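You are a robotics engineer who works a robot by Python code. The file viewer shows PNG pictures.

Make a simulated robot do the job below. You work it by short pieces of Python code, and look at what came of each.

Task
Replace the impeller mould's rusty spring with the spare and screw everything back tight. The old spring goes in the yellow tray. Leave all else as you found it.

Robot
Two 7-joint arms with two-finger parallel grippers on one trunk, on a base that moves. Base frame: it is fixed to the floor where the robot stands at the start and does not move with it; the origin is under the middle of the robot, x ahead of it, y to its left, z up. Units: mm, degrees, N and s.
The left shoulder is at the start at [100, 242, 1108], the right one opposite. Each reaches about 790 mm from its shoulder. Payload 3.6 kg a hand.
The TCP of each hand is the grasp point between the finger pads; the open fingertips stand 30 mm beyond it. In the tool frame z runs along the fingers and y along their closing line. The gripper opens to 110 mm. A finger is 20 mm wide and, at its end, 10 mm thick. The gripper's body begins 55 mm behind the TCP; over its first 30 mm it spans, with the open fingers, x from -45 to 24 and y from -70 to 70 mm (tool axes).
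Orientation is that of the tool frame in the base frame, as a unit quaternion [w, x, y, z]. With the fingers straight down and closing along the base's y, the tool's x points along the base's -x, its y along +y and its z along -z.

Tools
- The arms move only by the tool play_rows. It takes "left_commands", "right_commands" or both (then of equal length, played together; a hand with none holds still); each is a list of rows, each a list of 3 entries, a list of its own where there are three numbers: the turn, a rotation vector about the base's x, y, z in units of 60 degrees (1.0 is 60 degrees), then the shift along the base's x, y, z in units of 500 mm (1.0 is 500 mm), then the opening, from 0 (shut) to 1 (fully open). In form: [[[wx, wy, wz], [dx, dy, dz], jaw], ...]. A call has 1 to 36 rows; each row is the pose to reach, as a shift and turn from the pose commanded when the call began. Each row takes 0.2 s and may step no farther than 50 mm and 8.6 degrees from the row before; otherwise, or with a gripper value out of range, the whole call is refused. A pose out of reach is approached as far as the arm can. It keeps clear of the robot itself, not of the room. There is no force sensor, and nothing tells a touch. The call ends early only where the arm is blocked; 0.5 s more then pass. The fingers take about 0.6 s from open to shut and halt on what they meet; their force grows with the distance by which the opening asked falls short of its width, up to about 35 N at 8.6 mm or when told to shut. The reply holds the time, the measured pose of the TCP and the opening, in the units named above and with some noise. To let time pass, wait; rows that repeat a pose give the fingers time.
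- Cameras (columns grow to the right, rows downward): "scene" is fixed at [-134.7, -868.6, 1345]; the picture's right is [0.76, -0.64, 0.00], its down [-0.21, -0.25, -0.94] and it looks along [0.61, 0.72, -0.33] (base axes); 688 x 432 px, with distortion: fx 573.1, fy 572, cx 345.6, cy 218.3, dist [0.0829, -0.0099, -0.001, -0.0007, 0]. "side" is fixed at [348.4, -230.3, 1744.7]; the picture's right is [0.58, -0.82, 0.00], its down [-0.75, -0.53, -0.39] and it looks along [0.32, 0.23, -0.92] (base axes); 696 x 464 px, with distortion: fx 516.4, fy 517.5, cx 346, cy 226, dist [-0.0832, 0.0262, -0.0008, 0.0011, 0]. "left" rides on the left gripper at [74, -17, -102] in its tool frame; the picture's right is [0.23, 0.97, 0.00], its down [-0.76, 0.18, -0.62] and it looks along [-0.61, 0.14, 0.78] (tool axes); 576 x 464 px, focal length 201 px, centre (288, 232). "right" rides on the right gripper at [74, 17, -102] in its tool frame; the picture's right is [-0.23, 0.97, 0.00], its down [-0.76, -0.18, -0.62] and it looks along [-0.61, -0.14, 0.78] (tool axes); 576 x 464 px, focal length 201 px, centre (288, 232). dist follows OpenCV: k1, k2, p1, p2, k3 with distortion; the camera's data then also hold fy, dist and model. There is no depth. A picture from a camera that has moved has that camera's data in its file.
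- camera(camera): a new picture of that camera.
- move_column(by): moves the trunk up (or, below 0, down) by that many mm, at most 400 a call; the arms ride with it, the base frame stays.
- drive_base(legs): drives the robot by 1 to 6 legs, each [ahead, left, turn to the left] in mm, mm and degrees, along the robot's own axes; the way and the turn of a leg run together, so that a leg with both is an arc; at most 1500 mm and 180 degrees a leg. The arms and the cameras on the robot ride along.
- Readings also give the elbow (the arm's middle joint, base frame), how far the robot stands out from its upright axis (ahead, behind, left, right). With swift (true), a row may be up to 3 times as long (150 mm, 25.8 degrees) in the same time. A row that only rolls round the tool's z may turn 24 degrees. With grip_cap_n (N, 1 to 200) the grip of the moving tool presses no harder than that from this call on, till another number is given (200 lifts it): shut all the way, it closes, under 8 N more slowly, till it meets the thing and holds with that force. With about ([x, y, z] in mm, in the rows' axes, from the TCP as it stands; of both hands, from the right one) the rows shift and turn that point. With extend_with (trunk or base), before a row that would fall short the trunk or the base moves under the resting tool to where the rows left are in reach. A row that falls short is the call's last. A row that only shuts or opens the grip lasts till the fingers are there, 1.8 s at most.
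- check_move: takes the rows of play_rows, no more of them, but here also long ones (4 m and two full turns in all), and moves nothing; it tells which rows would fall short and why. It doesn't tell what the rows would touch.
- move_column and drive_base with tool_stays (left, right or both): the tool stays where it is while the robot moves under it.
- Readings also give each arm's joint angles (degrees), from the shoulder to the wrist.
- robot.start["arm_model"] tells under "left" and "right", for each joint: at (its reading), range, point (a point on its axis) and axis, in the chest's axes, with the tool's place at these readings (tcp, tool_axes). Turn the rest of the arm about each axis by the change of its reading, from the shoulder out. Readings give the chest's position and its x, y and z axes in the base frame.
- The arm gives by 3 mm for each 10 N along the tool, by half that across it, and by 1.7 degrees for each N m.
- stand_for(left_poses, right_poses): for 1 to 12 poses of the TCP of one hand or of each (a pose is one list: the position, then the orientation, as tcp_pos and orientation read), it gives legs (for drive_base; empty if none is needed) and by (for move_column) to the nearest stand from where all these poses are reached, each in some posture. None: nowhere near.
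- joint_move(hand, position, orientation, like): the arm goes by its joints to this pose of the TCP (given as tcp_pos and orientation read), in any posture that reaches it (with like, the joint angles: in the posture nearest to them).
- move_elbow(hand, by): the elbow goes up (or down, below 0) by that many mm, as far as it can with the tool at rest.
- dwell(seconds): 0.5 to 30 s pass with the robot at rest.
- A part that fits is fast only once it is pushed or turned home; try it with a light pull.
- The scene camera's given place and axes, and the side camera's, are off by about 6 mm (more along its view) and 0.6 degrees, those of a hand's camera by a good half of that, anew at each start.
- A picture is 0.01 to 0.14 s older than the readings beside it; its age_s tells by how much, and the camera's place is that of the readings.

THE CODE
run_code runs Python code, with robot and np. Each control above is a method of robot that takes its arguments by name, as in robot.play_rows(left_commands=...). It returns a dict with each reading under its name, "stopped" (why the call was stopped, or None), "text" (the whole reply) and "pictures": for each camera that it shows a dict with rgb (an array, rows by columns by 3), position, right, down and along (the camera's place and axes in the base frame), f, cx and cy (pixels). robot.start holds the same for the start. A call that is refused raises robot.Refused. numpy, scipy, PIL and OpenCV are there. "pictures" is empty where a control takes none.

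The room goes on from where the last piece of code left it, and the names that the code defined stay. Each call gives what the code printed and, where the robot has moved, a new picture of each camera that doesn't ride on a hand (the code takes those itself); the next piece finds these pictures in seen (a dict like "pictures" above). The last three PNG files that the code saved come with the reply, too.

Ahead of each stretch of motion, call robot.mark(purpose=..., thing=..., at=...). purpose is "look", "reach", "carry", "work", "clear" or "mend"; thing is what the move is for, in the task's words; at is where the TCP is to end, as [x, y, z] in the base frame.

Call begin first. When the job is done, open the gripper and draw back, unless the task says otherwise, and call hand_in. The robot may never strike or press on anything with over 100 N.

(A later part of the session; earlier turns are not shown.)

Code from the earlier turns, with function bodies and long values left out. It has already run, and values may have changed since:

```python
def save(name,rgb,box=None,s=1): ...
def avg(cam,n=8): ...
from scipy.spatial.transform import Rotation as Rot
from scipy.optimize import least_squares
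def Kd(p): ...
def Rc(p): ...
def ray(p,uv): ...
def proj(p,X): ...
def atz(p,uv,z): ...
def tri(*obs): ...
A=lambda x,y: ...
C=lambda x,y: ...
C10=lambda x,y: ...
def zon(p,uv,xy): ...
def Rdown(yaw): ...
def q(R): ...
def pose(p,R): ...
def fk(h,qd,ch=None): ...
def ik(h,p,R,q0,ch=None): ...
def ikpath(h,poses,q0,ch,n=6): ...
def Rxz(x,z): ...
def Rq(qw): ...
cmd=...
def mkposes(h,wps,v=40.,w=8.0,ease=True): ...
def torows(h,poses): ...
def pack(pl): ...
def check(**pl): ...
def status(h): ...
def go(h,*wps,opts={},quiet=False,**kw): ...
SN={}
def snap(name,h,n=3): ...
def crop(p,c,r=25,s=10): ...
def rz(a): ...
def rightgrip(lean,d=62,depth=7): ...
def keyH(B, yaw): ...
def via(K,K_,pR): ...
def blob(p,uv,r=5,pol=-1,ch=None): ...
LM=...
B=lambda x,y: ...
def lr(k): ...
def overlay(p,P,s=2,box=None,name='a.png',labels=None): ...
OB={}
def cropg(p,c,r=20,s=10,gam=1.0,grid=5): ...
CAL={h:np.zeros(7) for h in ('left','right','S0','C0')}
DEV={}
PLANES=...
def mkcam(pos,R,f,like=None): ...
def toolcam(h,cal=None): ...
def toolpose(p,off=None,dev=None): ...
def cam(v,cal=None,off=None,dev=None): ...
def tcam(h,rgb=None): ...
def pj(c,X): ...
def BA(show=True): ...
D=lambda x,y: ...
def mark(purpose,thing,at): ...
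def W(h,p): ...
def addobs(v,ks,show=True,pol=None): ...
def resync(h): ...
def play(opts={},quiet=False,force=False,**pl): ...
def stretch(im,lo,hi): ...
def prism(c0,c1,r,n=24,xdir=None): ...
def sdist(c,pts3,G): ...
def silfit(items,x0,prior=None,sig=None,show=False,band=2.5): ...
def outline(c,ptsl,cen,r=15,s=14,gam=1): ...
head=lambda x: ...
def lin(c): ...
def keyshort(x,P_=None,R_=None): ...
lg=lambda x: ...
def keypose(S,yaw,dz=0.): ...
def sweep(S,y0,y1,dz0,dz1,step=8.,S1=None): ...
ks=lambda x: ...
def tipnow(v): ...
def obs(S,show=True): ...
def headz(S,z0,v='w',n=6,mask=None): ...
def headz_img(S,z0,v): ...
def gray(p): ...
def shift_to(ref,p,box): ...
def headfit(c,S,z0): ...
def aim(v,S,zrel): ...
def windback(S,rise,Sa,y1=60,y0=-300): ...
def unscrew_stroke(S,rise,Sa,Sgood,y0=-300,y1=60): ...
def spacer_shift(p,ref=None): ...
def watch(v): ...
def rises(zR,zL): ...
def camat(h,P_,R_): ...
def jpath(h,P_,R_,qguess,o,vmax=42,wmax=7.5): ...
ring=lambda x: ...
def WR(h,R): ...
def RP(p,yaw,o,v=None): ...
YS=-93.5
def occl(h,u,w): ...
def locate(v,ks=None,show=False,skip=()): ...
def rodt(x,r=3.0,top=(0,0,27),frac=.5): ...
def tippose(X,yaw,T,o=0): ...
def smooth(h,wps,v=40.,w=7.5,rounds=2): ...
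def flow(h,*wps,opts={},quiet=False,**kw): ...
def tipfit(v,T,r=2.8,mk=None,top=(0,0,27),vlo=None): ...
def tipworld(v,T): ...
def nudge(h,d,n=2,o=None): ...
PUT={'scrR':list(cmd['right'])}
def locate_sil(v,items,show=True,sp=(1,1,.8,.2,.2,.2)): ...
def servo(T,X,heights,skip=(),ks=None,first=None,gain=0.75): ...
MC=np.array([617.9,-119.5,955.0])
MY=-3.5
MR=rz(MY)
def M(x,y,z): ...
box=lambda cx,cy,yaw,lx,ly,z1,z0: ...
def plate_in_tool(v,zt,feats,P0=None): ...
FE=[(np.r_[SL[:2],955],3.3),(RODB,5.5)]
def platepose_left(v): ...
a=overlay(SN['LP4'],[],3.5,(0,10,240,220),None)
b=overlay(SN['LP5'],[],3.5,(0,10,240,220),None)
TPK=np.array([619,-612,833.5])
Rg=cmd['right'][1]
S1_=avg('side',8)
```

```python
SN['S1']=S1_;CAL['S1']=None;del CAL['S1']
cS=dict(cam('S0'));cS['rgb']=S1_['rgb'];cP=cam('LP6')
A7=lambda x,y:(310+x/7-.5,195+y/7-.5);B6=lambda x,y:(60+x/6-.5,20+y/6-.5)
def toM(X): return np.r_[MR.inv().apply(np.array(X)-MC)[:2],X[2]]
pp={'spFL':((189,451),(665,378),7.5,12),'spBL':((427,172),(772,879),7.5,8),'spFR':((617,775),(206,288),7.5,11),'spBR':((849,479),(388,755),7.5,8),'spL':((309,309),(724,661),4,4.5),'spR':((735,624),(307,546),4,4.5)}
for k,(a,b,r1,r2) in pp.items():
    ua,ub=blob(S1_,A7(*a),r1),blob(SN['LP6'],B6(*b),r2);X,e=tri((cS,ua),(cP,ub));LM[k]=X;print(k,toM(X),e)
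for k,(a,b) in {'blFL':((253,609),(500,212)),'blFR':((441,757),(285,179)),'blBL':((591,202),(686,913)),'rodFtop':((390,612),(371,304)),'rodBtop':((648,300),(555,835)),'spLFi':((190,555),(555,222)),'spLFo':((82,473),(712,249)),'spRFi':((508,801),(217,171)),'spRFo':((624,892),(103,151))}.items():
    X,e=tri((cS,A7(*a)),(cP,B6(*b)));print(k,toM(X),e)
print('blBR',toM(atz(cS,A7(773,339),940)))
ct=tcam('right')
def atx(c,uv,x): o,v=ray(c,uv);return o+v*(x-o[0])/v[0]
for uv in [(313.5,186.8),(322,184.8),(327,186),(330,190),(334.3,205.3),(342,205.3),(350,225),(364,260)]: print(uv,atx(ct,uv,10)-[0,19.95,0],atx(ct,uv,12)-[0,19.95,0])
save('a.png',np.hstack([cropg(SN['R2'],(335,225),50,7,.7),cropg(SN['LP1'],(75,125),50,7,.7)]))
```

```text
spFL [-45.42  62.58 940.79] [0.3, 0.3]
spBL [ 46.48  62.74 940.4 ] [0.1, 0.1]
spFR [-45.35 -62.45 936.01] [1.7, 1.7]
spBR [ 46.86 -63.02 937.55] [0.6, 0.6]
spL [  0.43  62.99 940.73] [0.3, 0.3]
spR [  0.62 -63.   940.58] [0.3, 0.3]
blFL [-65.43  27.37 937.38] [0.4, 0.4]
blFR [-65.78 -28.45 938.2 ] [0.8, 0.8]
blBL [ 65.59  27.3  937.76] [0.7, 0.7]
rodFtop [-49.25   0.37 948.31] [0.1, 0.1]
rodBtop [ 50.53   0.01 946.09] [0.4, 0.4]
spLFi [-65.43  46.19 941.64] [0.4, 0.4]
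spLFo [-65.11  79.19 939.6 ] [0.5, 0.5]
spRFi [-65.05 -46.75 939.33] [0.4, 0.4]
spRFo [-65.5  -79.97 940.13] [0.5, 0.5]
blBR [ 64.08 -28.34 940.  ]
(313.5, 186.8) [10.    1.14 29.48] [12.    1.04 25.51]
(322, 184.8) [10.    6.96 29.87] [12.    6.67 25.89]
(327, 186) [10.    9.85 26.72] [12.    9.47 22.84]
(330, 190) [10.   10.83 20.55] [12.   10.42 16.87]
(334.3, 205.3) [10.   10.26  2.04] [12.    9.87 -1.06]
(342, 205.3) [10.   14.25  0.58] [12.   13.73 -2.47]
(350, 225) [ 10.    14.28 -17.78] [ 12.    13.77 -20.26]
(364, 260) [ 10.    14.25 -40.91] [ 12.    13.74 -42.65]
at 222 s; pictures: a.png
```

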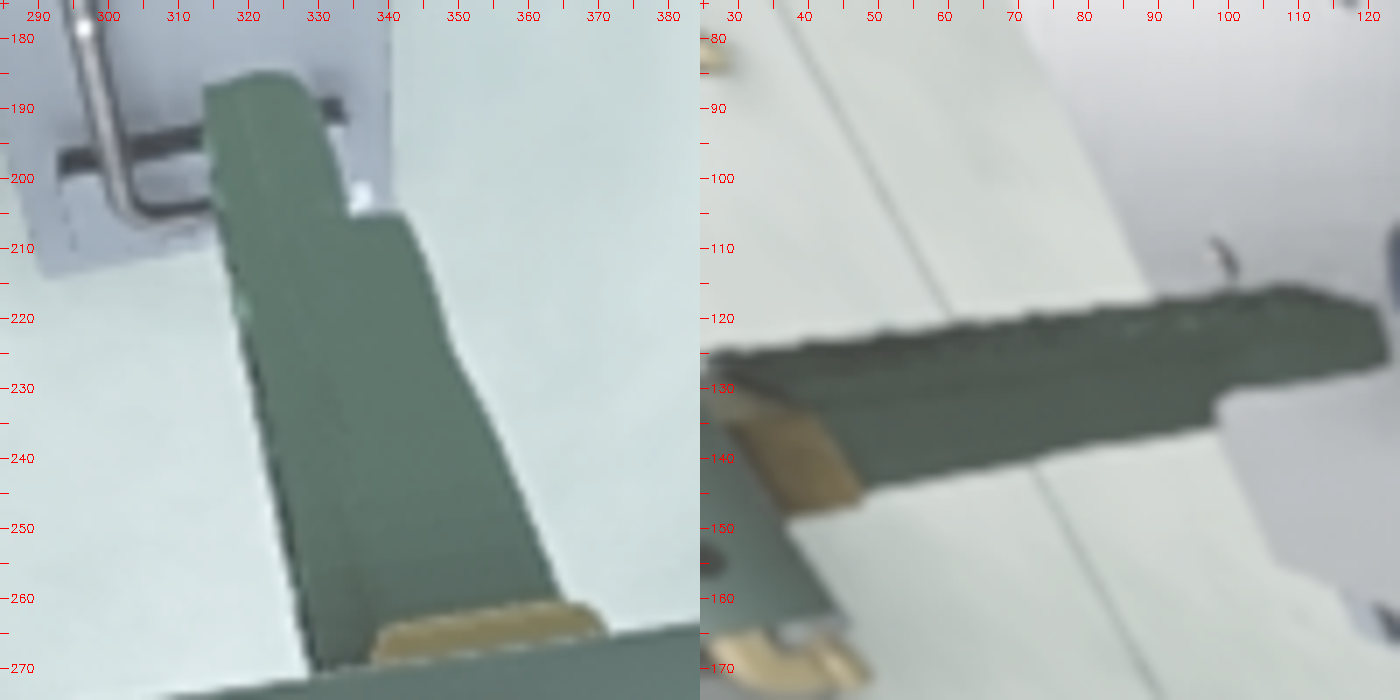

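```python
for k,(x,y) in {'spFL':(-45.6,62.8),'spBL':(46.4,62.8),'spFR':(-45.6,-62.9),'spBR':(46.4,-62.9),'spL':(.4,62.9),'spR':(.4,-62.9)}.items(): LM[k]=M(x,y,940.7)
SP=['spFL','spBL','spFR','spBR','spL','spR']
RADS={**{k:8.8 for k in SP[:4]},'spL':3.3,'spR':3.3,**{'big%d'%i:6.2 for i in(1,2,3,4)},**{'s%d'%i:3.6 for i in(1,2,3,4)},'m':4.6,'scr':3.9,'scr2':3.9,'dot1':3.8,'dot2':3.8,'dot3':3.8,'dot4':3.8}
YB=-3.5
mark('reach','blue plate',M(0,0,960))
flow('right',RP([625,-500,990],-75,64),RP(M(0,-30,1020),YB,64.5),RP(M(0,0,1000),YB,64.5,12))
snap('R31','right',6)
c=cam('R31');overlay(c,pj(c,[LM[k] for k in SP]+[M(-49.7,0,948.5),M(49.7,0,948.5)]+list(box(*MC[:2],MY,130,56,938,938))),2.4,(0,0,576,300),'a.png')
```

```text
right cmd [ 617.8 -120.2  999.5] err [-0.6 -0.3  0.2] ang [-0.1  0.4 -0.5] w 64.7 q [120, 7, -96, 91, -105, 105, -127] elb [549, -403, 1202]
at 226 s; pictures: scene, side, a.png
```

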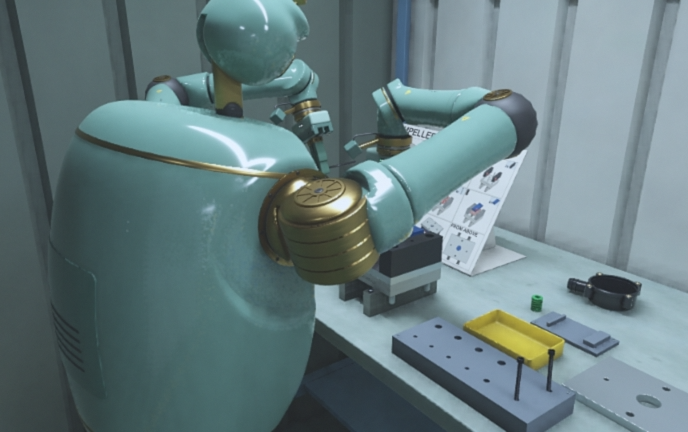

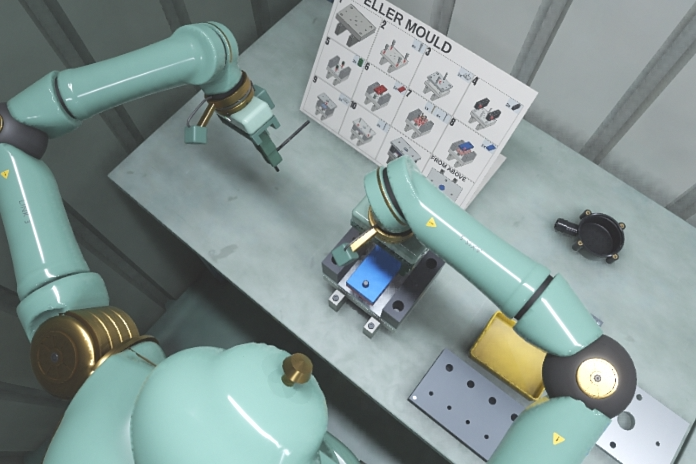

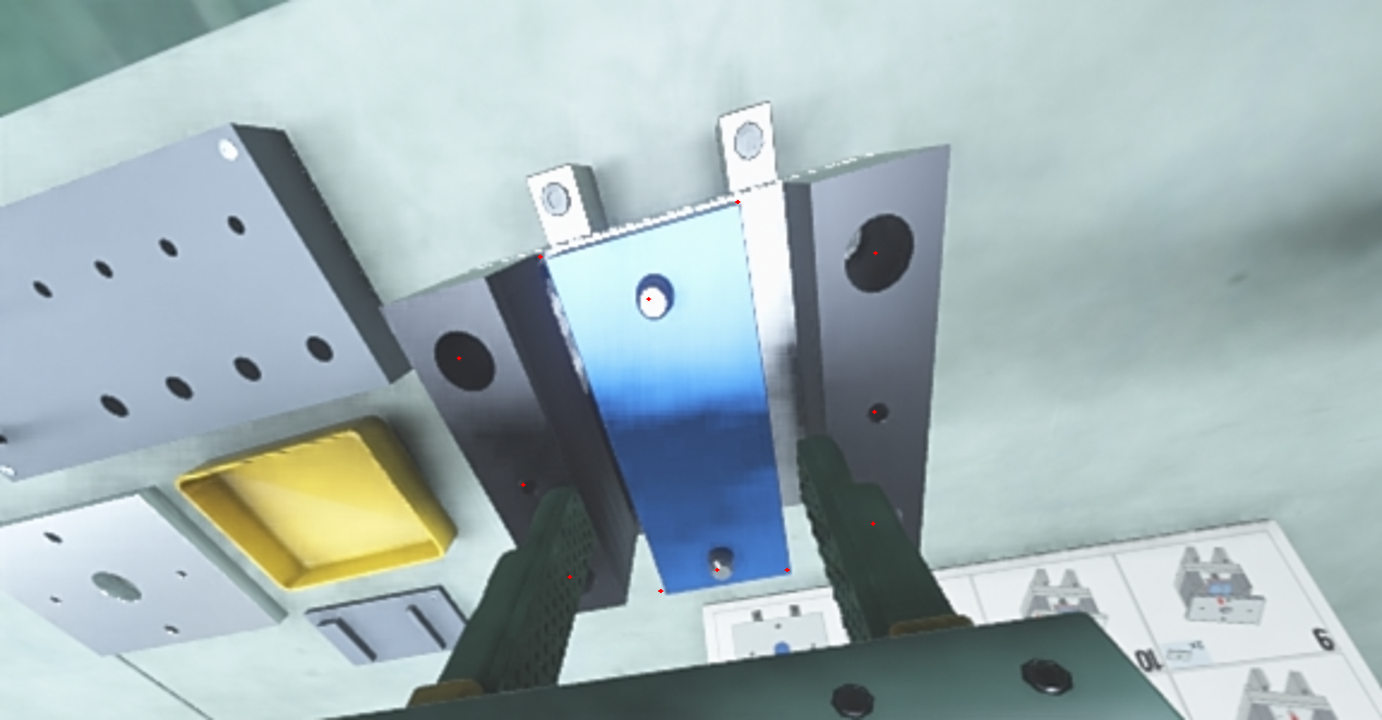

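```python
from scipy.ndimage import map_coordinates,gaussian_filter
def edge_off(g,pts,nrm,rng=2.5,pol=1):
    """signed distance along nrm to the strongest edge (pol=+1 brighter outward, 0 any)"""
    t=np.arange(-rng-1,rng+1.01,.25);Pq=pts[:,None,:]+t[None,:,None]*nrm[:,None,:]
    v=map_coordinates(g,[Pq[...,1],Pq[...,0]],order=3,prefilter=False,mode='nearest');d=(v[:,4:]-v[:,:-4]);tt=t[2:-2]
    d=np.abs(d) if pol==0 else d*pol
    i=np.clip(d[:,2:-2].argmax(1)+2,2,len(tt)-3);k=np.arange(len(pts));a,b,c_=d[k,i-2],d[k,i],d[k,i+2]
    den=a-2*b+c_;o=np.where(den<-1e-6,0.5*(a-c_)/np.minimum(den,-1e-6),0);o=np.clip(o,-1,1)
    return tt[i]+o*.5,b
def G(c,ch=None):
    key='g'+str(ch)
    return c['rgb'].astype(float)@np.array(ch or [1/3]*3)
def findring(c,X,r,pol=1,rng=3.5,ch=None,g=None,keep=None,R_=None):
    g=G(c,ch) if g is None else g;th=np.arange(40)*2*np.pi/40
    E=np.c_[np.cos(th),np.sin(th),0*th]; E=E if R_ is None else R_.apply(E)
    U=pj(c,np.array(X)+r*E);tn=np.roll(U,-1,0)-np.roll(U,1,0);n=np.c_[tn[:,1],-tn[:,0]];n/=np.linalg.norm(n,axis=1)[:,None]
    u0=pj(c,X)[0]
    if ((U-u0)*n).sum()<0:n=-n
    if U.min()<3 or U[:,0].max()>g.shape[1]-4 or U[:,1].max()>g.shape[0]-4: return None
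    if keep is not None: m=keep(U);U,n=U[m],n[m]
    x=np.zeros(3)
    for it,rg in enumerate((rng,2.0,1.25,1.25)):
        o,s=edge_off(g,U+x[:2]+x[2]*n,n,rg,pol);w=np.clip(s/max(np.percentile(s,70),1e-6),0,1)
        A_=np.c_[n,np.ones(len(n))]
        f=least_squares(lambda d:np.r_[(A_@d-o)*w,(x[2]+d[2])*2],np.zeros(3),loss='cauchy',f_scale=.3 if it else 1.);x+=f.x
    res=np.abs(A_@f.x-o);q=np.mean((res<.4)&(s>2))
    return u0+x[:2],q,x[2]
def detect(v,ks,c=None):
    p=SN[v];c=c or cam(v);g=G(c);o={}
    for k in ks:
        u=pj(c,LM[k])[0];dz=(LM[k]-c['position'])@c['along']
        if dz<30 or not(4<u[0]<g.shape[1]-4 and 4<u[1]<g.shape[0]-4): continue
        if 'hand' in p and occl(p['hand'],u,p['w']): continue
        r=findring(c,LM[k],RADS[k],-1 if k.startswith('dot') else 1,g=g)
        if r and r[1]>0.65 and np.linalg.norm(r[0]-u)<5 and abs(r[2])<0.9: o[k]=r
    return o
ALL=SP+['big1','big2','big3','big4','s1','s2','s3','s4','m','dot1','dot2','dot3']
def locate(v,ks=None,show=False,skip=()):
    DEV[v]=np.zeros(6);ks=[k for k in (ks or ALL) if k not in skip]
    for it in range(2):
        o=detect(v,ks)
        if len(o)<2: print('few',list(o));DEV[v]=np.zeros(6);return DEV[v]
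        X=np.array([LM[k] for k in o]);U=np.array([o[k][0] for k in o])
        s=least_squares(lambda d:np.r_[(pj(cam(v,dev=d),X)-U).ravel()/.12,d/np.array([1,1,.8,.25,.25,.25])],np.zeros(6),loss='soft_l1');DEV[v]=s.x
    e=np.linalg.norm(s.fun[:-6].reshape(-1,2)*.12,axis=1)
    if show or e.max()>.7: print(v,dict(zip(o,e.round(2).tolist())),'dev',s.x)
    return s.x
for v in('R31','LP6'):
    DEV.setdefault(v,np.zeros(6));o=detect(v,ALL);print(v,{k:(np.round(r[0]-pj(cam(v),LM[k])[0],1).tolist(),round(r[1],2),round(r[2],2)) for k,r in o.items()})
    for k,r in o.items(): OB[v,k]=r[0]
o=detect('S0',SP,cS);print({k:(np.round(r[0]-pj(cS,LM[k])[0],1).tolist(),round(r[1],2),round(r[2],2)) for k,r in o.items()})
for k,r in o.items(): OB['S0',k]=r[0]
SN['R31']['cmd_']=SN['R31']['cmd'];SN['R31']['cmd']=None
PLANES.append(SP)
for k in [k for k in OB if k[1] in('rodF','rodB')]: del OB[k]
BA()
SN['R31']['cmd']=SN['R31']['cmd_']
for k in SP: print(k,toM(LM[k]))
for k in [k for k in OB if k[0]=='R31']: SN['R31b']=dict(SN['R31'],cmd=None);OB['R31b',k[1]]=OB.pop(k)
locate('R31',show=True)
```

```text
R31 {'spFL': ([1.5, 0.8], np.float64(0.92), np.float64(0.56)), 'spFR': ([2.5, 1.7], np.float64(1.0), np.float64(0.26)), 'spL': ([1.6, 0.4], np.float64(1.0), np.float64(-0.06)), 'big1': ([3.6, 2.1], np.float64(1.0), np.float64(-0.09)), 'big2': ([4.1, 2.2], np.float64(1.0), np.float64(-0.14))}
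LP6 {'spFL': ([0.1, 0.5], np.float64(1.0), np.float64(-0.04)), 'spBL': ([0.1, 0.1], np.float64(1.0), np.float64(-0.06)), 'spFR': ([0.1, 0.4], np.float64(1.0), np.float64(-0.17)), 'spL': ([0.1, 0.2], np.float64(1.0), np.float64(-0.23)), 'spR': ([0.0, 0.2], np.float64(0.95), np.float64(-0.0)), 'big4': ([0.1, -0.0], np.float64(0.98), np.float64(-0.16)), 's1': ([-0.0, 0.1], np.float64(0.95), np.float64(-0.09)), 's2': ([-0.0, 0.0], np.float64(0.95), np.float64(-0.03)), 's3': ([0.1, 0.0], np.float64(0.9), np.float64(0.01)), 's4': ([-0.0, -0.0], np.float64(0.95), np.float64(0.08)), 'm': ([0.0, -0.1], np.float64(0.95), np.float64(-0.01))}
{'spFL': ([0.0, 0.2], np.float64(1.0), np.float64(0.17)), 'spBL': ([-0.0, 0.2], np.float64(1.0), np.float64(0.15)), 'spFR': ([0.1, 0.1], np.float64(0.8), np.float64(0.15)), 'spBR': ([0.1, 0.2], np.float64(1.0), np.float64(0.2)), 'spL': ([-0.1, 0.2], np.float64(1.0), np.float64(-0.07)), 'spR': ([0.1, 0.2], np.float64(1.0), np.float64(-0.05))}
{'C0': 0.07, 'L0': 0.05, 'L1': 0.07, 'L2': 0.06, 'L5': 0.14, 'L6': 0.1, 'L7': 0.08, 'L8': 0.09, 'LP0': 0.06, 'LP6': 0.04, 'R0': 0.06, 'R1': 0.1, 'R11': 0.07, 'R2': 0.06, 'R3': 0.06, 'R31': 0.03, 'R6': 0.23, 'R8': 0.09, 'S0': 0.06, 'fing': 0.82}
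bad []
left [ 1.   -0.18 -4.62 -0.03  0.36  0.47 -0.06] [-0.86 -0.74  1.57  0.04 -0.01  0.04]
right [-0.75  0.87  5.92  0.22  0.08 -0.35 -0.  ] [ 0.09  0.68  0.53  0.11  0.04 -0.01]
S0 [ 0.69  3.87  1.53 -0.38 -0.12 -0.16 -0.  ] 
C0 [-4.31 -2.79 -1.04 -0.34 -0.22 -0.22 -0.  ] 
spFL [-45.4   62.6  940.88]
spBL [ 46.34  62.52 940.88]
spFR [-45.51 -63.05 940.88]
spBR [ 46.25 -63.28 940.88]
spL [  0.38  62.57 940.88]
spR [  0.35 -63.2  940.88]
R31 {'spFL': 0.05, 'spFR': 0.06, 'spL': 0.03, 'big1': 0.09, 'big2': 0.04, 'big3': 0.06, 'big4': 0.06, 's1': 0.07, 's2': 0.04, 's3': 0.01, 's4': 0.06, 'dot1': 0.38} dev [-0.6  -1.2   0.07 -0.21  0.44 -0.44]
at 226 s; pictures: none, as the robot has not moved
```

```python
MC=M(0.4,-0.3,955);MY=-3.55;MR=rz(MY);YB=MY
def RPc(p,yaw,o,dev,v=None,g=0.8):
    t=(W('right',p)-g*dev[:3],Rot.from_rotvec(-g*np.radians(dev[3:]))*WR('right',Rdown(yaw)),o)
    return t if v is None else t+(v,)
d=DEV['R31'].copy()
go('right',RPc(M(0,0,975),YB,64.5,d,10),RPc(M(0,0,960),YB,64.5,d,5))
def actual(v):
    P_,R_=toolpose(SN[v],dev=DEV[v]);return P_,R_
def rep(v,yaw):
    P_,R_=actual(v);print('  hand in mould frame',toM(P_),'ang',np.degrees((R_*Rdown(yaw).inv()).as_rotvec()))
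snap('R32','right',4);locate('R32');rep('R32',YB)
go('right',(None,None,0),opts={'grip_cap_n':25})
snap('R33','right',4);locate('R33');rep('R33',YB)
mark('carry','blue plate',M(0,0,1000))
nudge('right',[0,0,8],4);nudge('right',[0,0,14],3);print(status('right'))
snap('R34','right',4);locate('R34');rep('R34',YB)
snap('LP7','left',6)
a=overlay(SN['R34'],[],2.5,(130,0,440,280),None);b=overlay(SN['LP7'],[],3.5,(50,10,260,210),None);save('b.png',np.hstack([a,b]))
```

```text
right cmd [ 618.7 -119.5  959.4] err [-0.6 -1.5  0.3] ang [ 0.1  0.4 -0.3] w 64.7 q [116, 8, -98, 92, -108, 100, -124] elb [558, -403, 1174]
R32 {'spFL': 0.0, 'spFR': 0.05, 'spL': 0.03, 'big1': 0.07, 'big2': 0.03, 'big3': 0.09, 's1': 0.17, 's2': 0.11, 'dot1': 1.07} dev [-0.78 -1.56  0.19 -0.01  0.37 -0.22]
  hand in mould frame [ -0.26  -0.62 960.13] ang [0.16 0.02 0.13]
right cmd [ 618.7 -119.5  959.4] err [ 0.2 -1.2  0.1] ang [ 0.2  0.5 -0.1] w 55.7 q [116, 8, -98, 92, -108, 100, -124] elb [556, -404, 1178]
R33 {'spFL': 0.02, 'spFR': 0.09, 'spL': 0.07, 'big1': 0.08, 'big2': 0.03, 'big3': 0.05, 's1': 0.15, 's2': 0.04, 'dot1': 1.12} dev [-0.33 -1.52  0.79  0.04  0.4  -0.22]
  hand in mould frame [  0.18  -0.55 960.73] ang [0.2  0.05 0.14]
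right cmd [ 618.7 -119.5  981.4] err [-2.6 -2.1  0.5] ang [ 0.2  0.4 -0.1] w 55.7 q [118, 8, -97, 92, -106, 102, -126] elb [550, -402, 1193]
R34 {'spFL': 0.05, 'spFR': 0.11, 'spL': 0.07, 'spR': 0.78, 'big1': 0.06, 'big2': 0.05, 'big3': 0.04, 'big4': 0.11, 's1': 0.1, 's2': 0.07, 's3': 0.04, 'dot1': 0.84} dev [-0.36 -1.5  -0.65 -0.01  0.38 -0.22]
  hand in mould frame [  0.15  -0.53 981.29] ang [0.16 0.03 0.13]
at 231 s; pictures: scene, side, b.png
```

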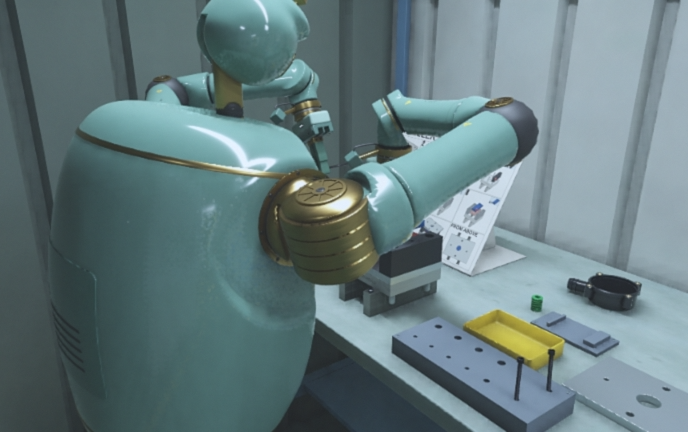

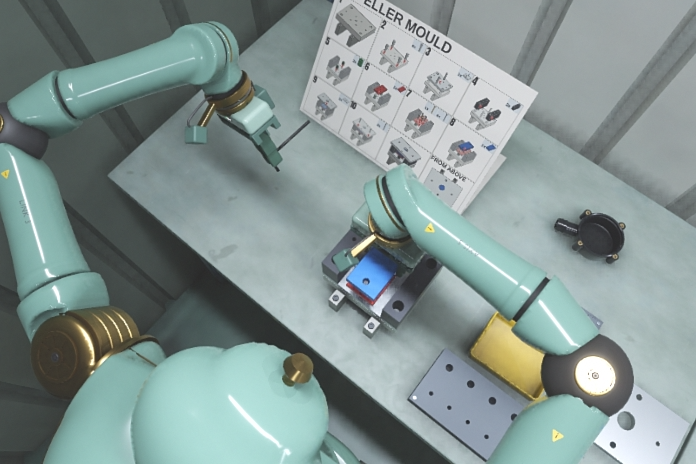

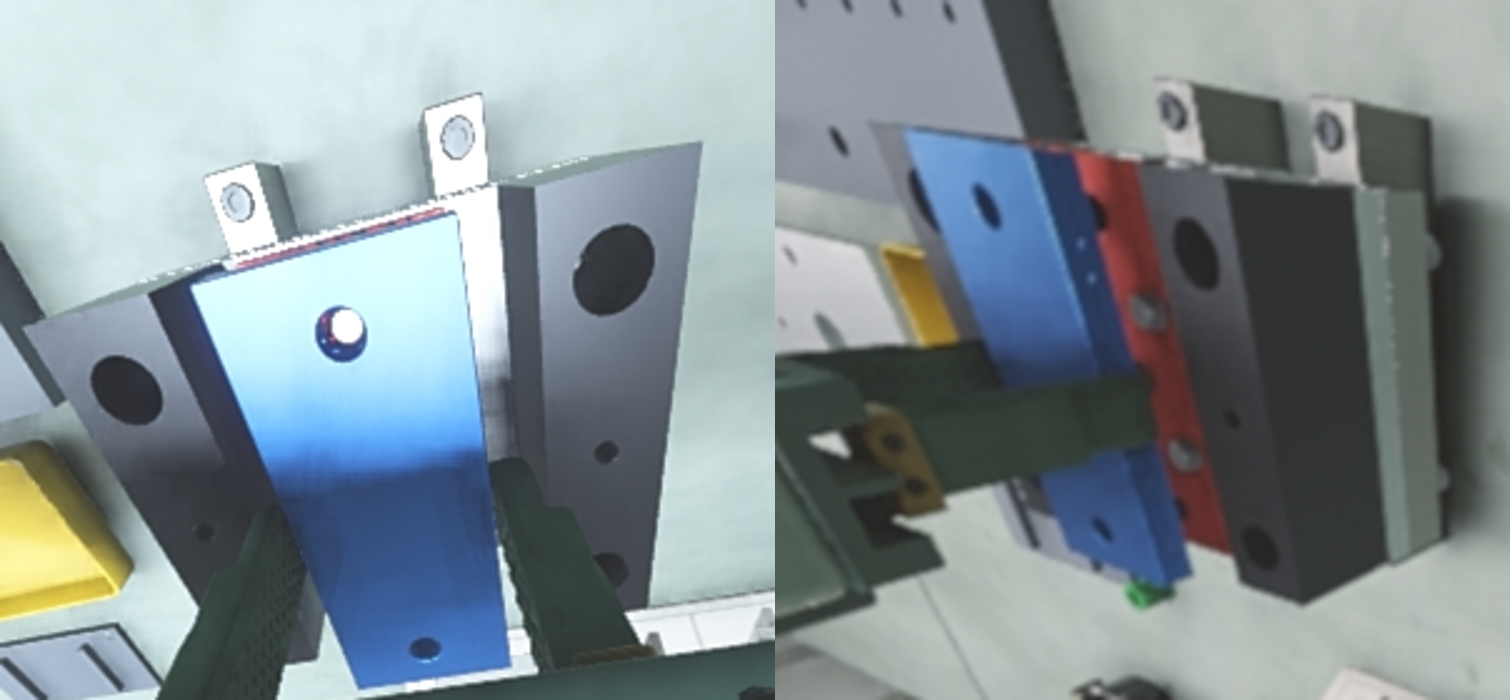

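```python
ALL.remove('dot1');ALL.remove('dot2');ALL.remove('dot3')
locate('LP7');cP=cam('LP7')
B3=lambda x,y:(50+(x-775)/3.5-.5,10+y/3.5-.5)
def aty(c,uv,ym):
    o,v=ray(c,uv);n=MR.apply([0,1,0]);return toM(o+v*((ym-(o-MC)@n)/(v@n)))
print([aty(cP,B3(*u),27.6) for u in[(1031,150),(1075,156),(1163,590),(1193,574)]])
BLUE_PICK=dict(cmd=list(SN['R33']['cmd']),act=actual('R33'))
TPc=np.array([618.9-.5,-612.7-1.3])+rz(-3.5).apply([40.8,3.4,0])[:2];print(TPc)
BPK=np.r_[TPc+rz(-3.5).apply([42,0,0])[:2],849];RPK=np.r_[TPc+rz(-3.5).apply([-42,0,0])[:2],846]
mark('carry','blue plate',BPK)
nudge('right',[0,0,12],2)
flow('right',RP(M(10,-40,1012),-12,0,30),RP([690,-520,975],-80,0,35),RP(BPK+[0,0,50],YS,0,30),RP(BPK+[0,0,15],YS,0,15))
snap('R35','right',4);save('r.png',SN['R35']['rgb'],(0,0,576,320),1.6)
S2_=avg('side',8);snap('LP8','left',10);locate('LP8',show=True)
overlay(S2_,[],7,(310,195,460,345),'a.png');overlay(SN['LP8'],[],6,(60,20,260,200),'b.png')
```

```text
[array([-65.68,  27.6 , 958.58]), array([-65.31,  27.6 , 945.97]), array([ 65.94,  27.6 , 961.  ]), array([ 64.4 ,  27.6 , 946.44])]
[ 659.33 -613.1 ]
right cmd [ 701.2 -616.3  863.5] err [-1.8  0.9  0.6] ang [ 0.  -0.  -0.6] w 55.7 q [107, 62, -107, 77, -112, 92, -100] elb [418, -652, 1116]
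LP8 {'spFL': 0.03, 'spBL': 0.03, 'spFR': 0.08, 'spBR': 0.02, 'spL': 0.08, 'spR': 0.06, 'big4': 0.06, 's1': 0.07, 's2': 0.05, 's3': 0.08, 's4': 0.04, 'm': 0.03} dev [ 0.02 -0.51 -0.05 -0.05 -0.06  0.05]
at 236 s; pictures: scene, side, r.png, a.png, b.png
```

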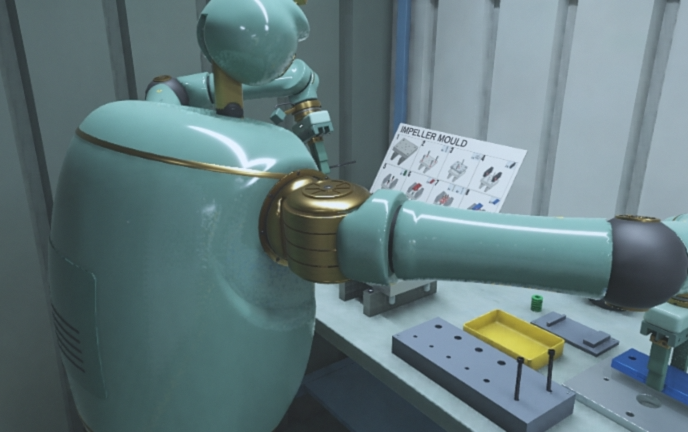

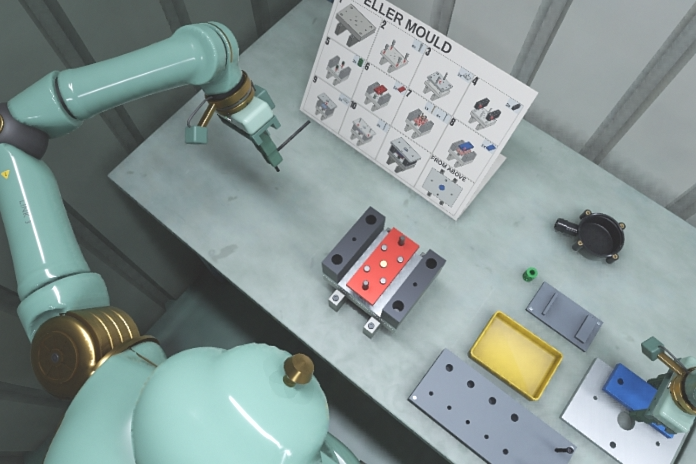

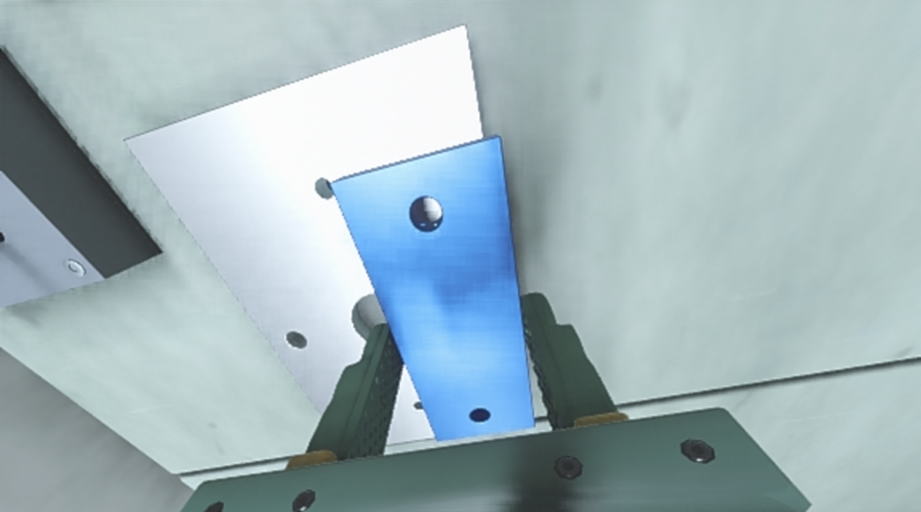

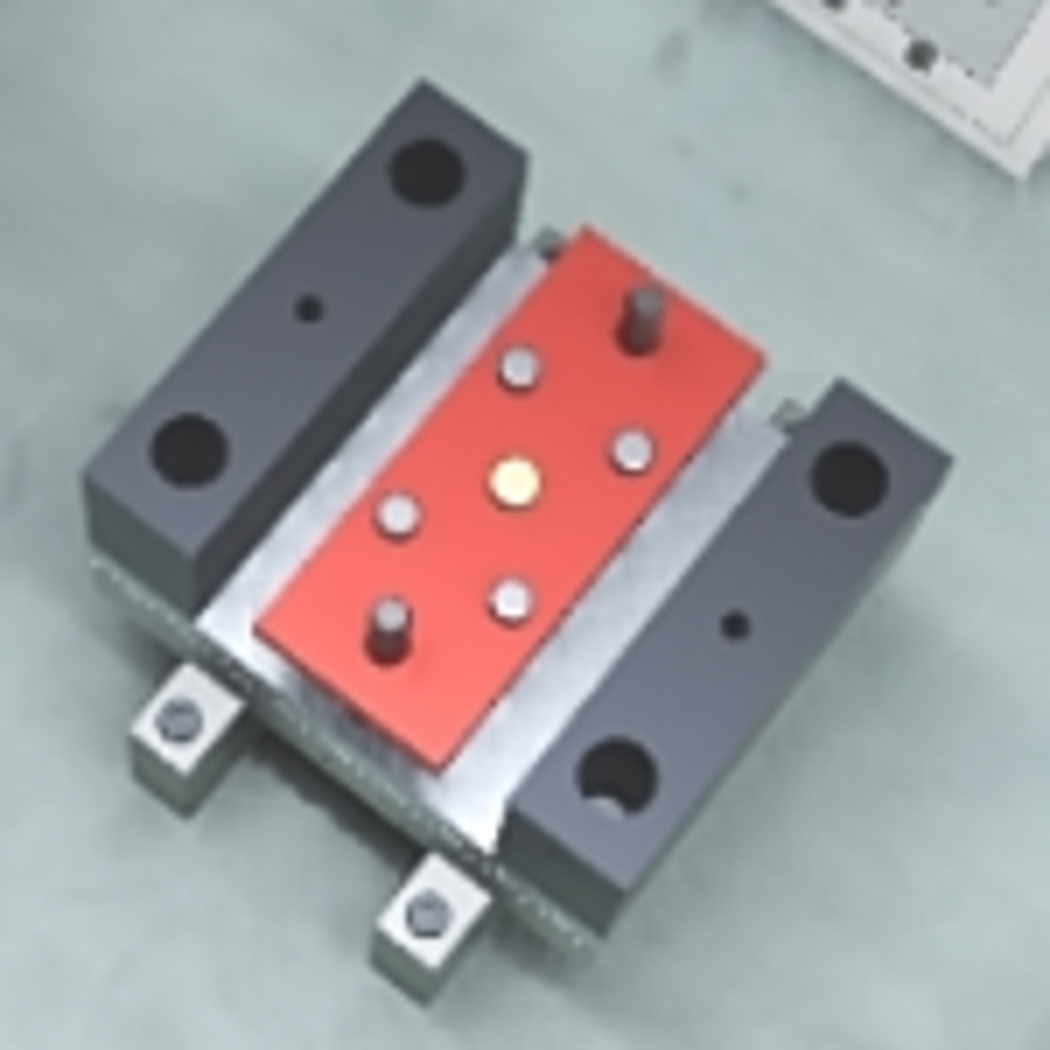

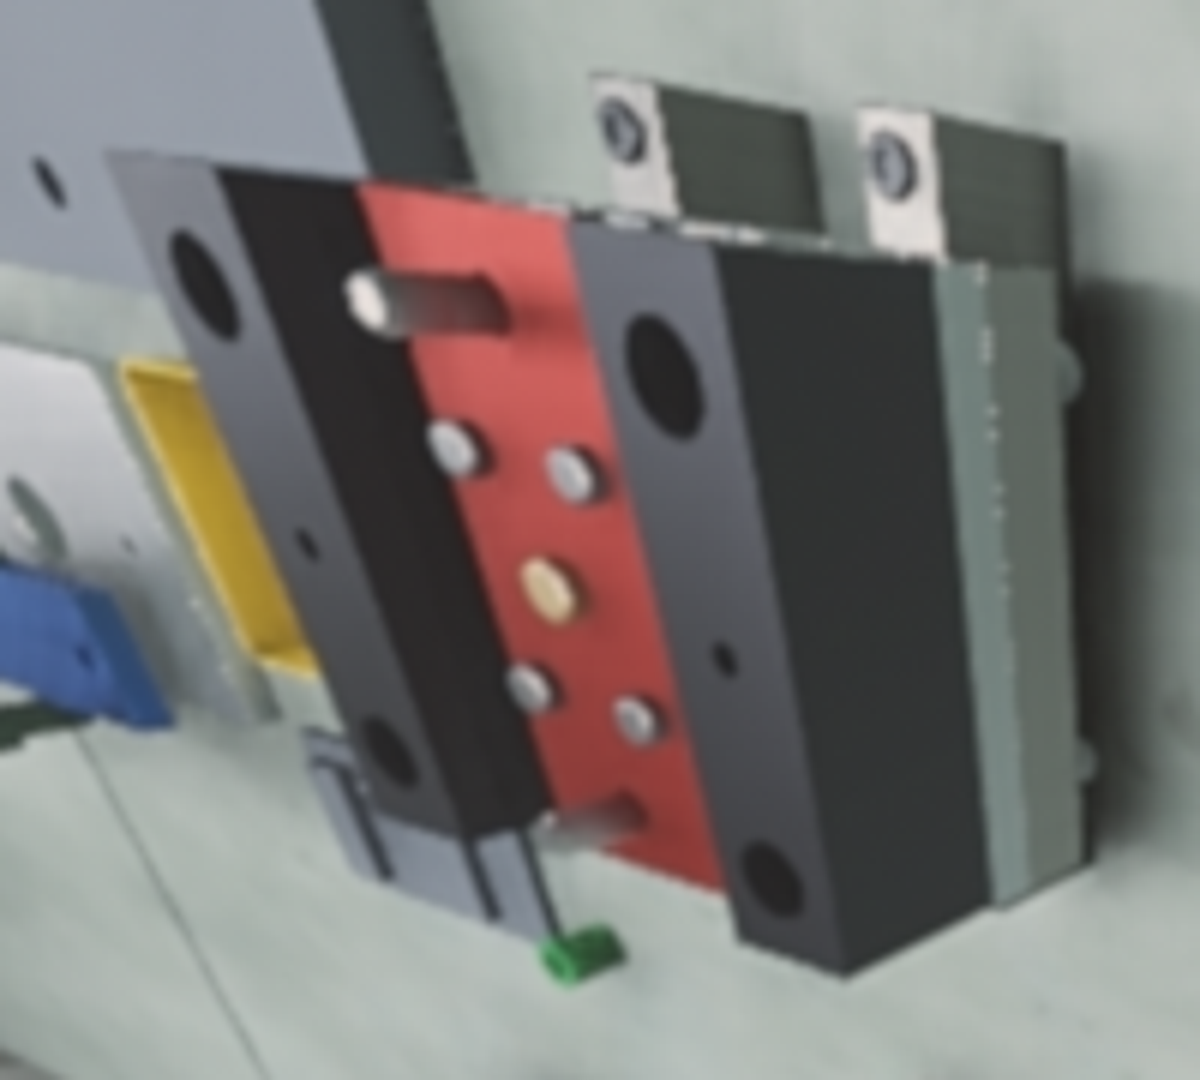

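```python
nudge('right',[0,0,-10],2);nudge('right',[0,0,-5],3);print(status('right'))
PUT['blue']=list(cmd['right']);snap('R36','right',3)
mark('clear','blue plate',cmd['right'][0]+[0,0,50])
go('right',(None,None,66));snap('R37','right',3)
go('right',(cmd['right'][0]+[0,0,50],None,66,25));snap('R38','right',3)
cS=dict(cam('S0'));cS['rgb']=S2_['rgb'];cP=cam('LP8')
pp={'pFL':((398,513),(570,473)),'pFR':((512,600),(451,447)),'pBL':((519,367),(634,719)),'pBR':((633,451),(529,686)),'pC':((515,481),(549,590))}
for k,(a,b) in pp.items():
    ua,ub=blob(S2_,A7(*a),5,1,[0,1,0]),blob(SN['LP8'],B6(*b),7,1,[0,1,0]);X,e=tri((cS,ua),(cP,ub));LM[k]=X;print(k,toM(X),e)
for k,(a,b) in {'redFR':((438,772),(357,184))}.items():
    X,e=tri((cS,A7(*a)),(cP,B6(*b)));print(k,toM(X),e)
save('a.png',np.hstack([SN[v]['rgb'][:280,130:450] for v in('R36','R37','R38')]))
```

```text
right cmd [ 701.2 -616.3  848.5] err [-1.2 -0.6  1.4] ang [ 0.  -0.  -0.5] w 55.7 q [105, 62, -107, 76, -112, 90, -100] elb [421, -652, 1107]
right cmd [ 701.2 -616.3  848.5] err [-1.4 -0.4  1.6] ang [ 0.  -0.  -0.5] w 66.0 q [105, 62, -107, 76, -112, 90, -100] elb [421, -652, 1107]
right cmd [ 701.2 -616.3  898.5] err [-0.1 -1.1  0.3] ang [ 0.  -0.  -0.5] w 66.0 q [111, 63, -107, 77, -114, 98, -103] elb [414, -655, 1131]
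pFL [-24.36  16.69 930.03] [0.1, 0.1]
pFR [-24.41 -17.12 930.14] [0.0, 0.0]
pBL [ 23.39  16.63 929.79] [0.2, 0.2]
pBR [ 23.36 -17.41 929.41] [0.2, 0.2]
pC [ -0.38  -0.14 930.13] [0.0, 0.0]
redFR [-66.25 -28.29 925.13] [0.6, 0.6]
at 240 s; pictures: scene, side, a.png
```

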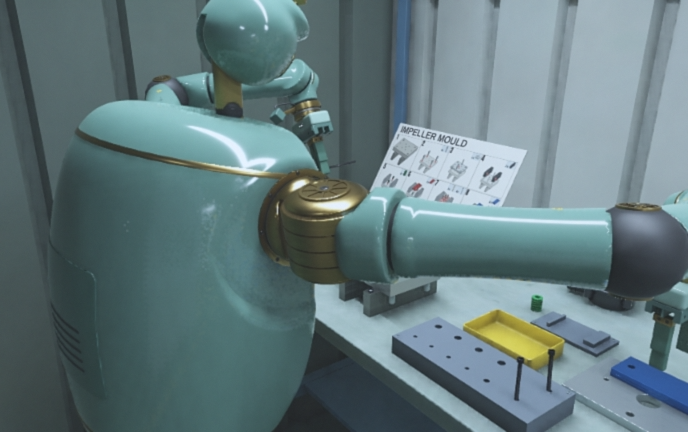

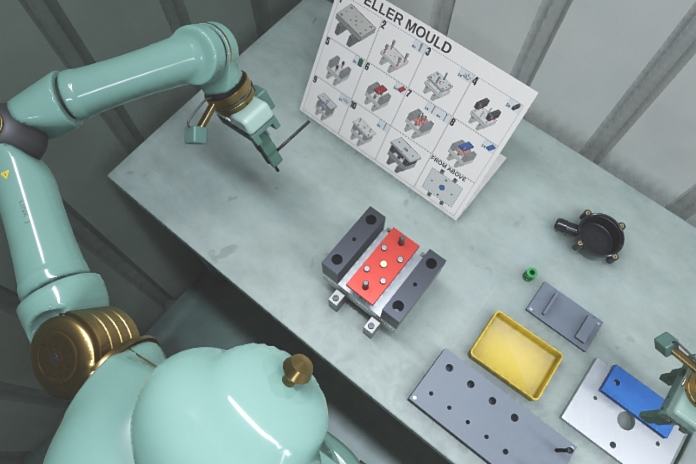

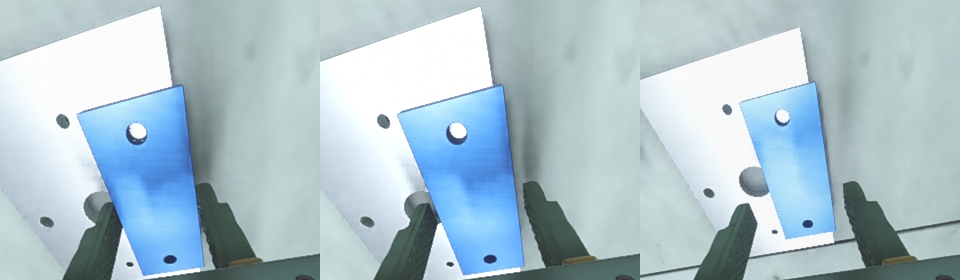

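```python
PIN={'pC':(0,0),'pFL':(-24,17),'pFR':(-24,-17),'pBL':(24,17),'pBR':(24,-17)}
DM=np.array([-.6,-1.4,.1,-.05,.38,-.25])
mark('reach','centre pin',M(0,0,956))
flow('right',RP([680,-500,985],-75,40),RPc(M(0,-30,1010),YB,22,DM),RPc(M(0,0,980),YB,22,DM,12))
snap('R39','right',5);locate('R39');rep('R39',YB)
c=cam('R39')
for k,(x,y) in PIN.items():
    r=findring(c,M(x-.3,y-.1,930),6 if k=='pC' else 5,0,ch=[0,1,0],keep=None)
    if r: print(k,toM(atz(c,r[0],930)),round(r[1],2),round(r[2],2))
overlay(c,pj(c,[M(x,y,930) for x,y in PIN.values()]),4,(170,50,400,270),'a.png')
```

```text
right cmd [ 618.7 -119.4  979.4] err [ 0.2 -0.6  0.2] ang [-0.   0.5 -0.4] w 21.7 q [118, 7, -97, 91, -107, 103, -126] elb [550, -400, 1191]
R39 {'spFL': 0.09, 'spBL': 0.04, 'spFR': 0.13, 'spL': 0.07, 'spR': 0.83, 'big1': 0.08, 'big2': 0.02, 'big3': 0.04, 'big4': 0.04, 's1': 0.08, 's2': 0.04, 's3': 0.05} dev [-0.28 -1.54 -0.06 -0.27  0.46 -0.45]
  hand in mould frame [  0.23  -0.41 979.86] ang [-0.23  0.15 -0.25]
pC [  0.6   -0.37 930.  ] 0.82 0.17
pFL [-24.08  16.79 930.  ] 0.98 -0.63
pFR [-23.99 -17.05 930.  ] 0.9 -0.5
pBL [ 22.87  18.21 930.  ] 0.1 0.66
pBR [ 24.52 -17.47 930.  ] 0.68 0.0
at 244 s; pictures: scene, side, a.png
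```

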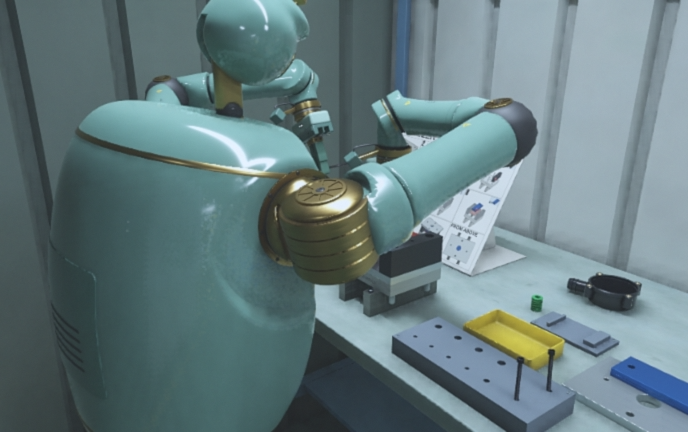

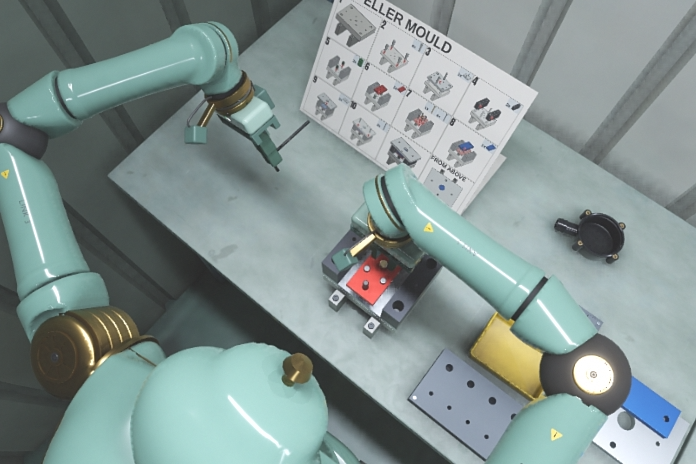

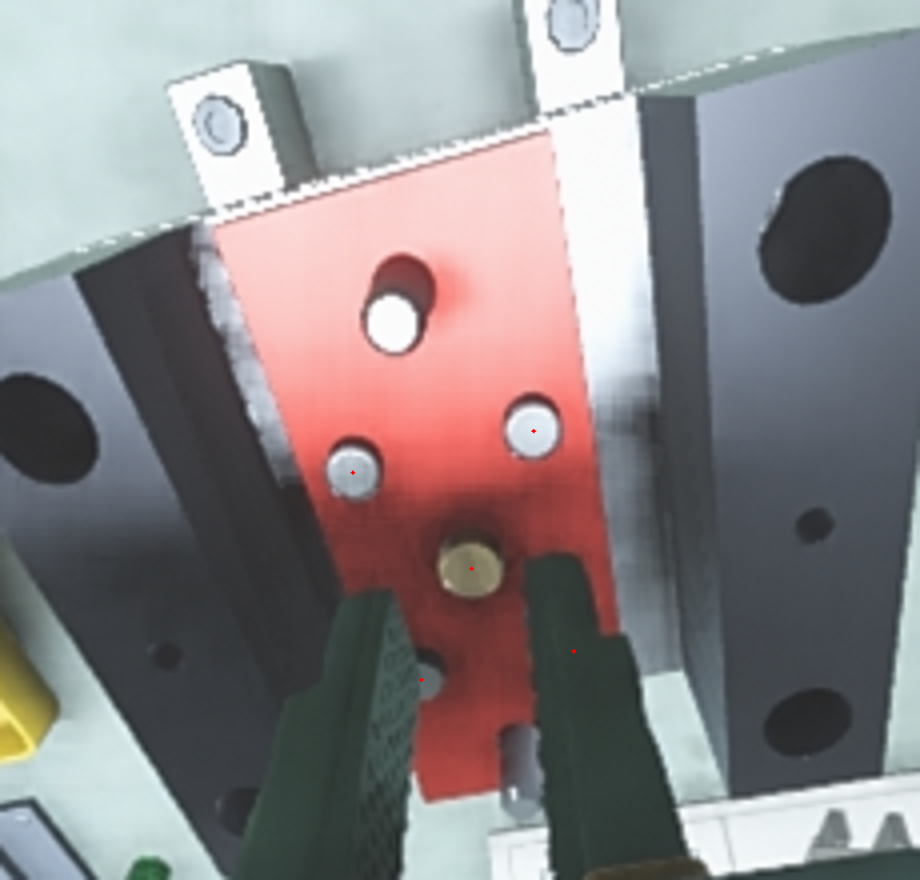

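```python
ALL.remove('spR')
DM=np.array([-.5,-1.55,.15,-.1,.4,-.3])
go('right',RPc(M(0,0,962),YB,22,DM,9,1),RPc(M(0,0,955.7),YB,22,DM,3.5,1))
go('right',(None,None,0),opts={'grip_cap_n':15})
snap('R40','right',3);locate('R40');rep('R40',YB)
mark('carry','centre pin',M(0,0,1065))
nudge('right',[0,0,8],3);snap('w','left',3);a=overlay(SN['w'],[],3,(20,10,220,210),None)
nudge('right',[0,0,100],7);print(status('right'))
snap('R41','right',5);locate('R41');rep('R41',YB);snap('LP9','left',6);locate('LP9')
b=overlay(SN['LP9'],[],3,(20,10,220,210),None);c_=cropg(SN['R41'],(287,170),50,6)
save('a.png',np.hstack([a,b,c_]))
```

```text
right cmd [ 618.7 -118.9  955. ] err [-0.4 -1.3  1.5] ang [-0.1  0.4 -0.5] w 21.7 q [115, 7, -98, 92, -109, 100, -124] elb [555, -399, 1174]
right cmd [ 618.7 -118.9  955. ] err [-0.1 -1.6  1.5] ang [ 0.   0.4 -0.1] w 12.0 q [115, 7, -98, 92, -108, 100, -124] elb [555, -399, 1174]
  hand in mould frame [  0.15  -0.15 956.13] ang [-0.02  0.05  0.05]
right cmd [ 618.7 -118.9 1063. ] err [-0.3 -1.9  1.2] ang [ 0.   0.4 -0.1] w 12.0 q [127, 7, -94, 86, -101, 110, -134] elb [533, -396, 1238]
  hand in mould frame [   0.28   -0.11 1064.05] ang [0.01 0.07 0.12]
at 249 s; pictures: scene, side, a.png
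```

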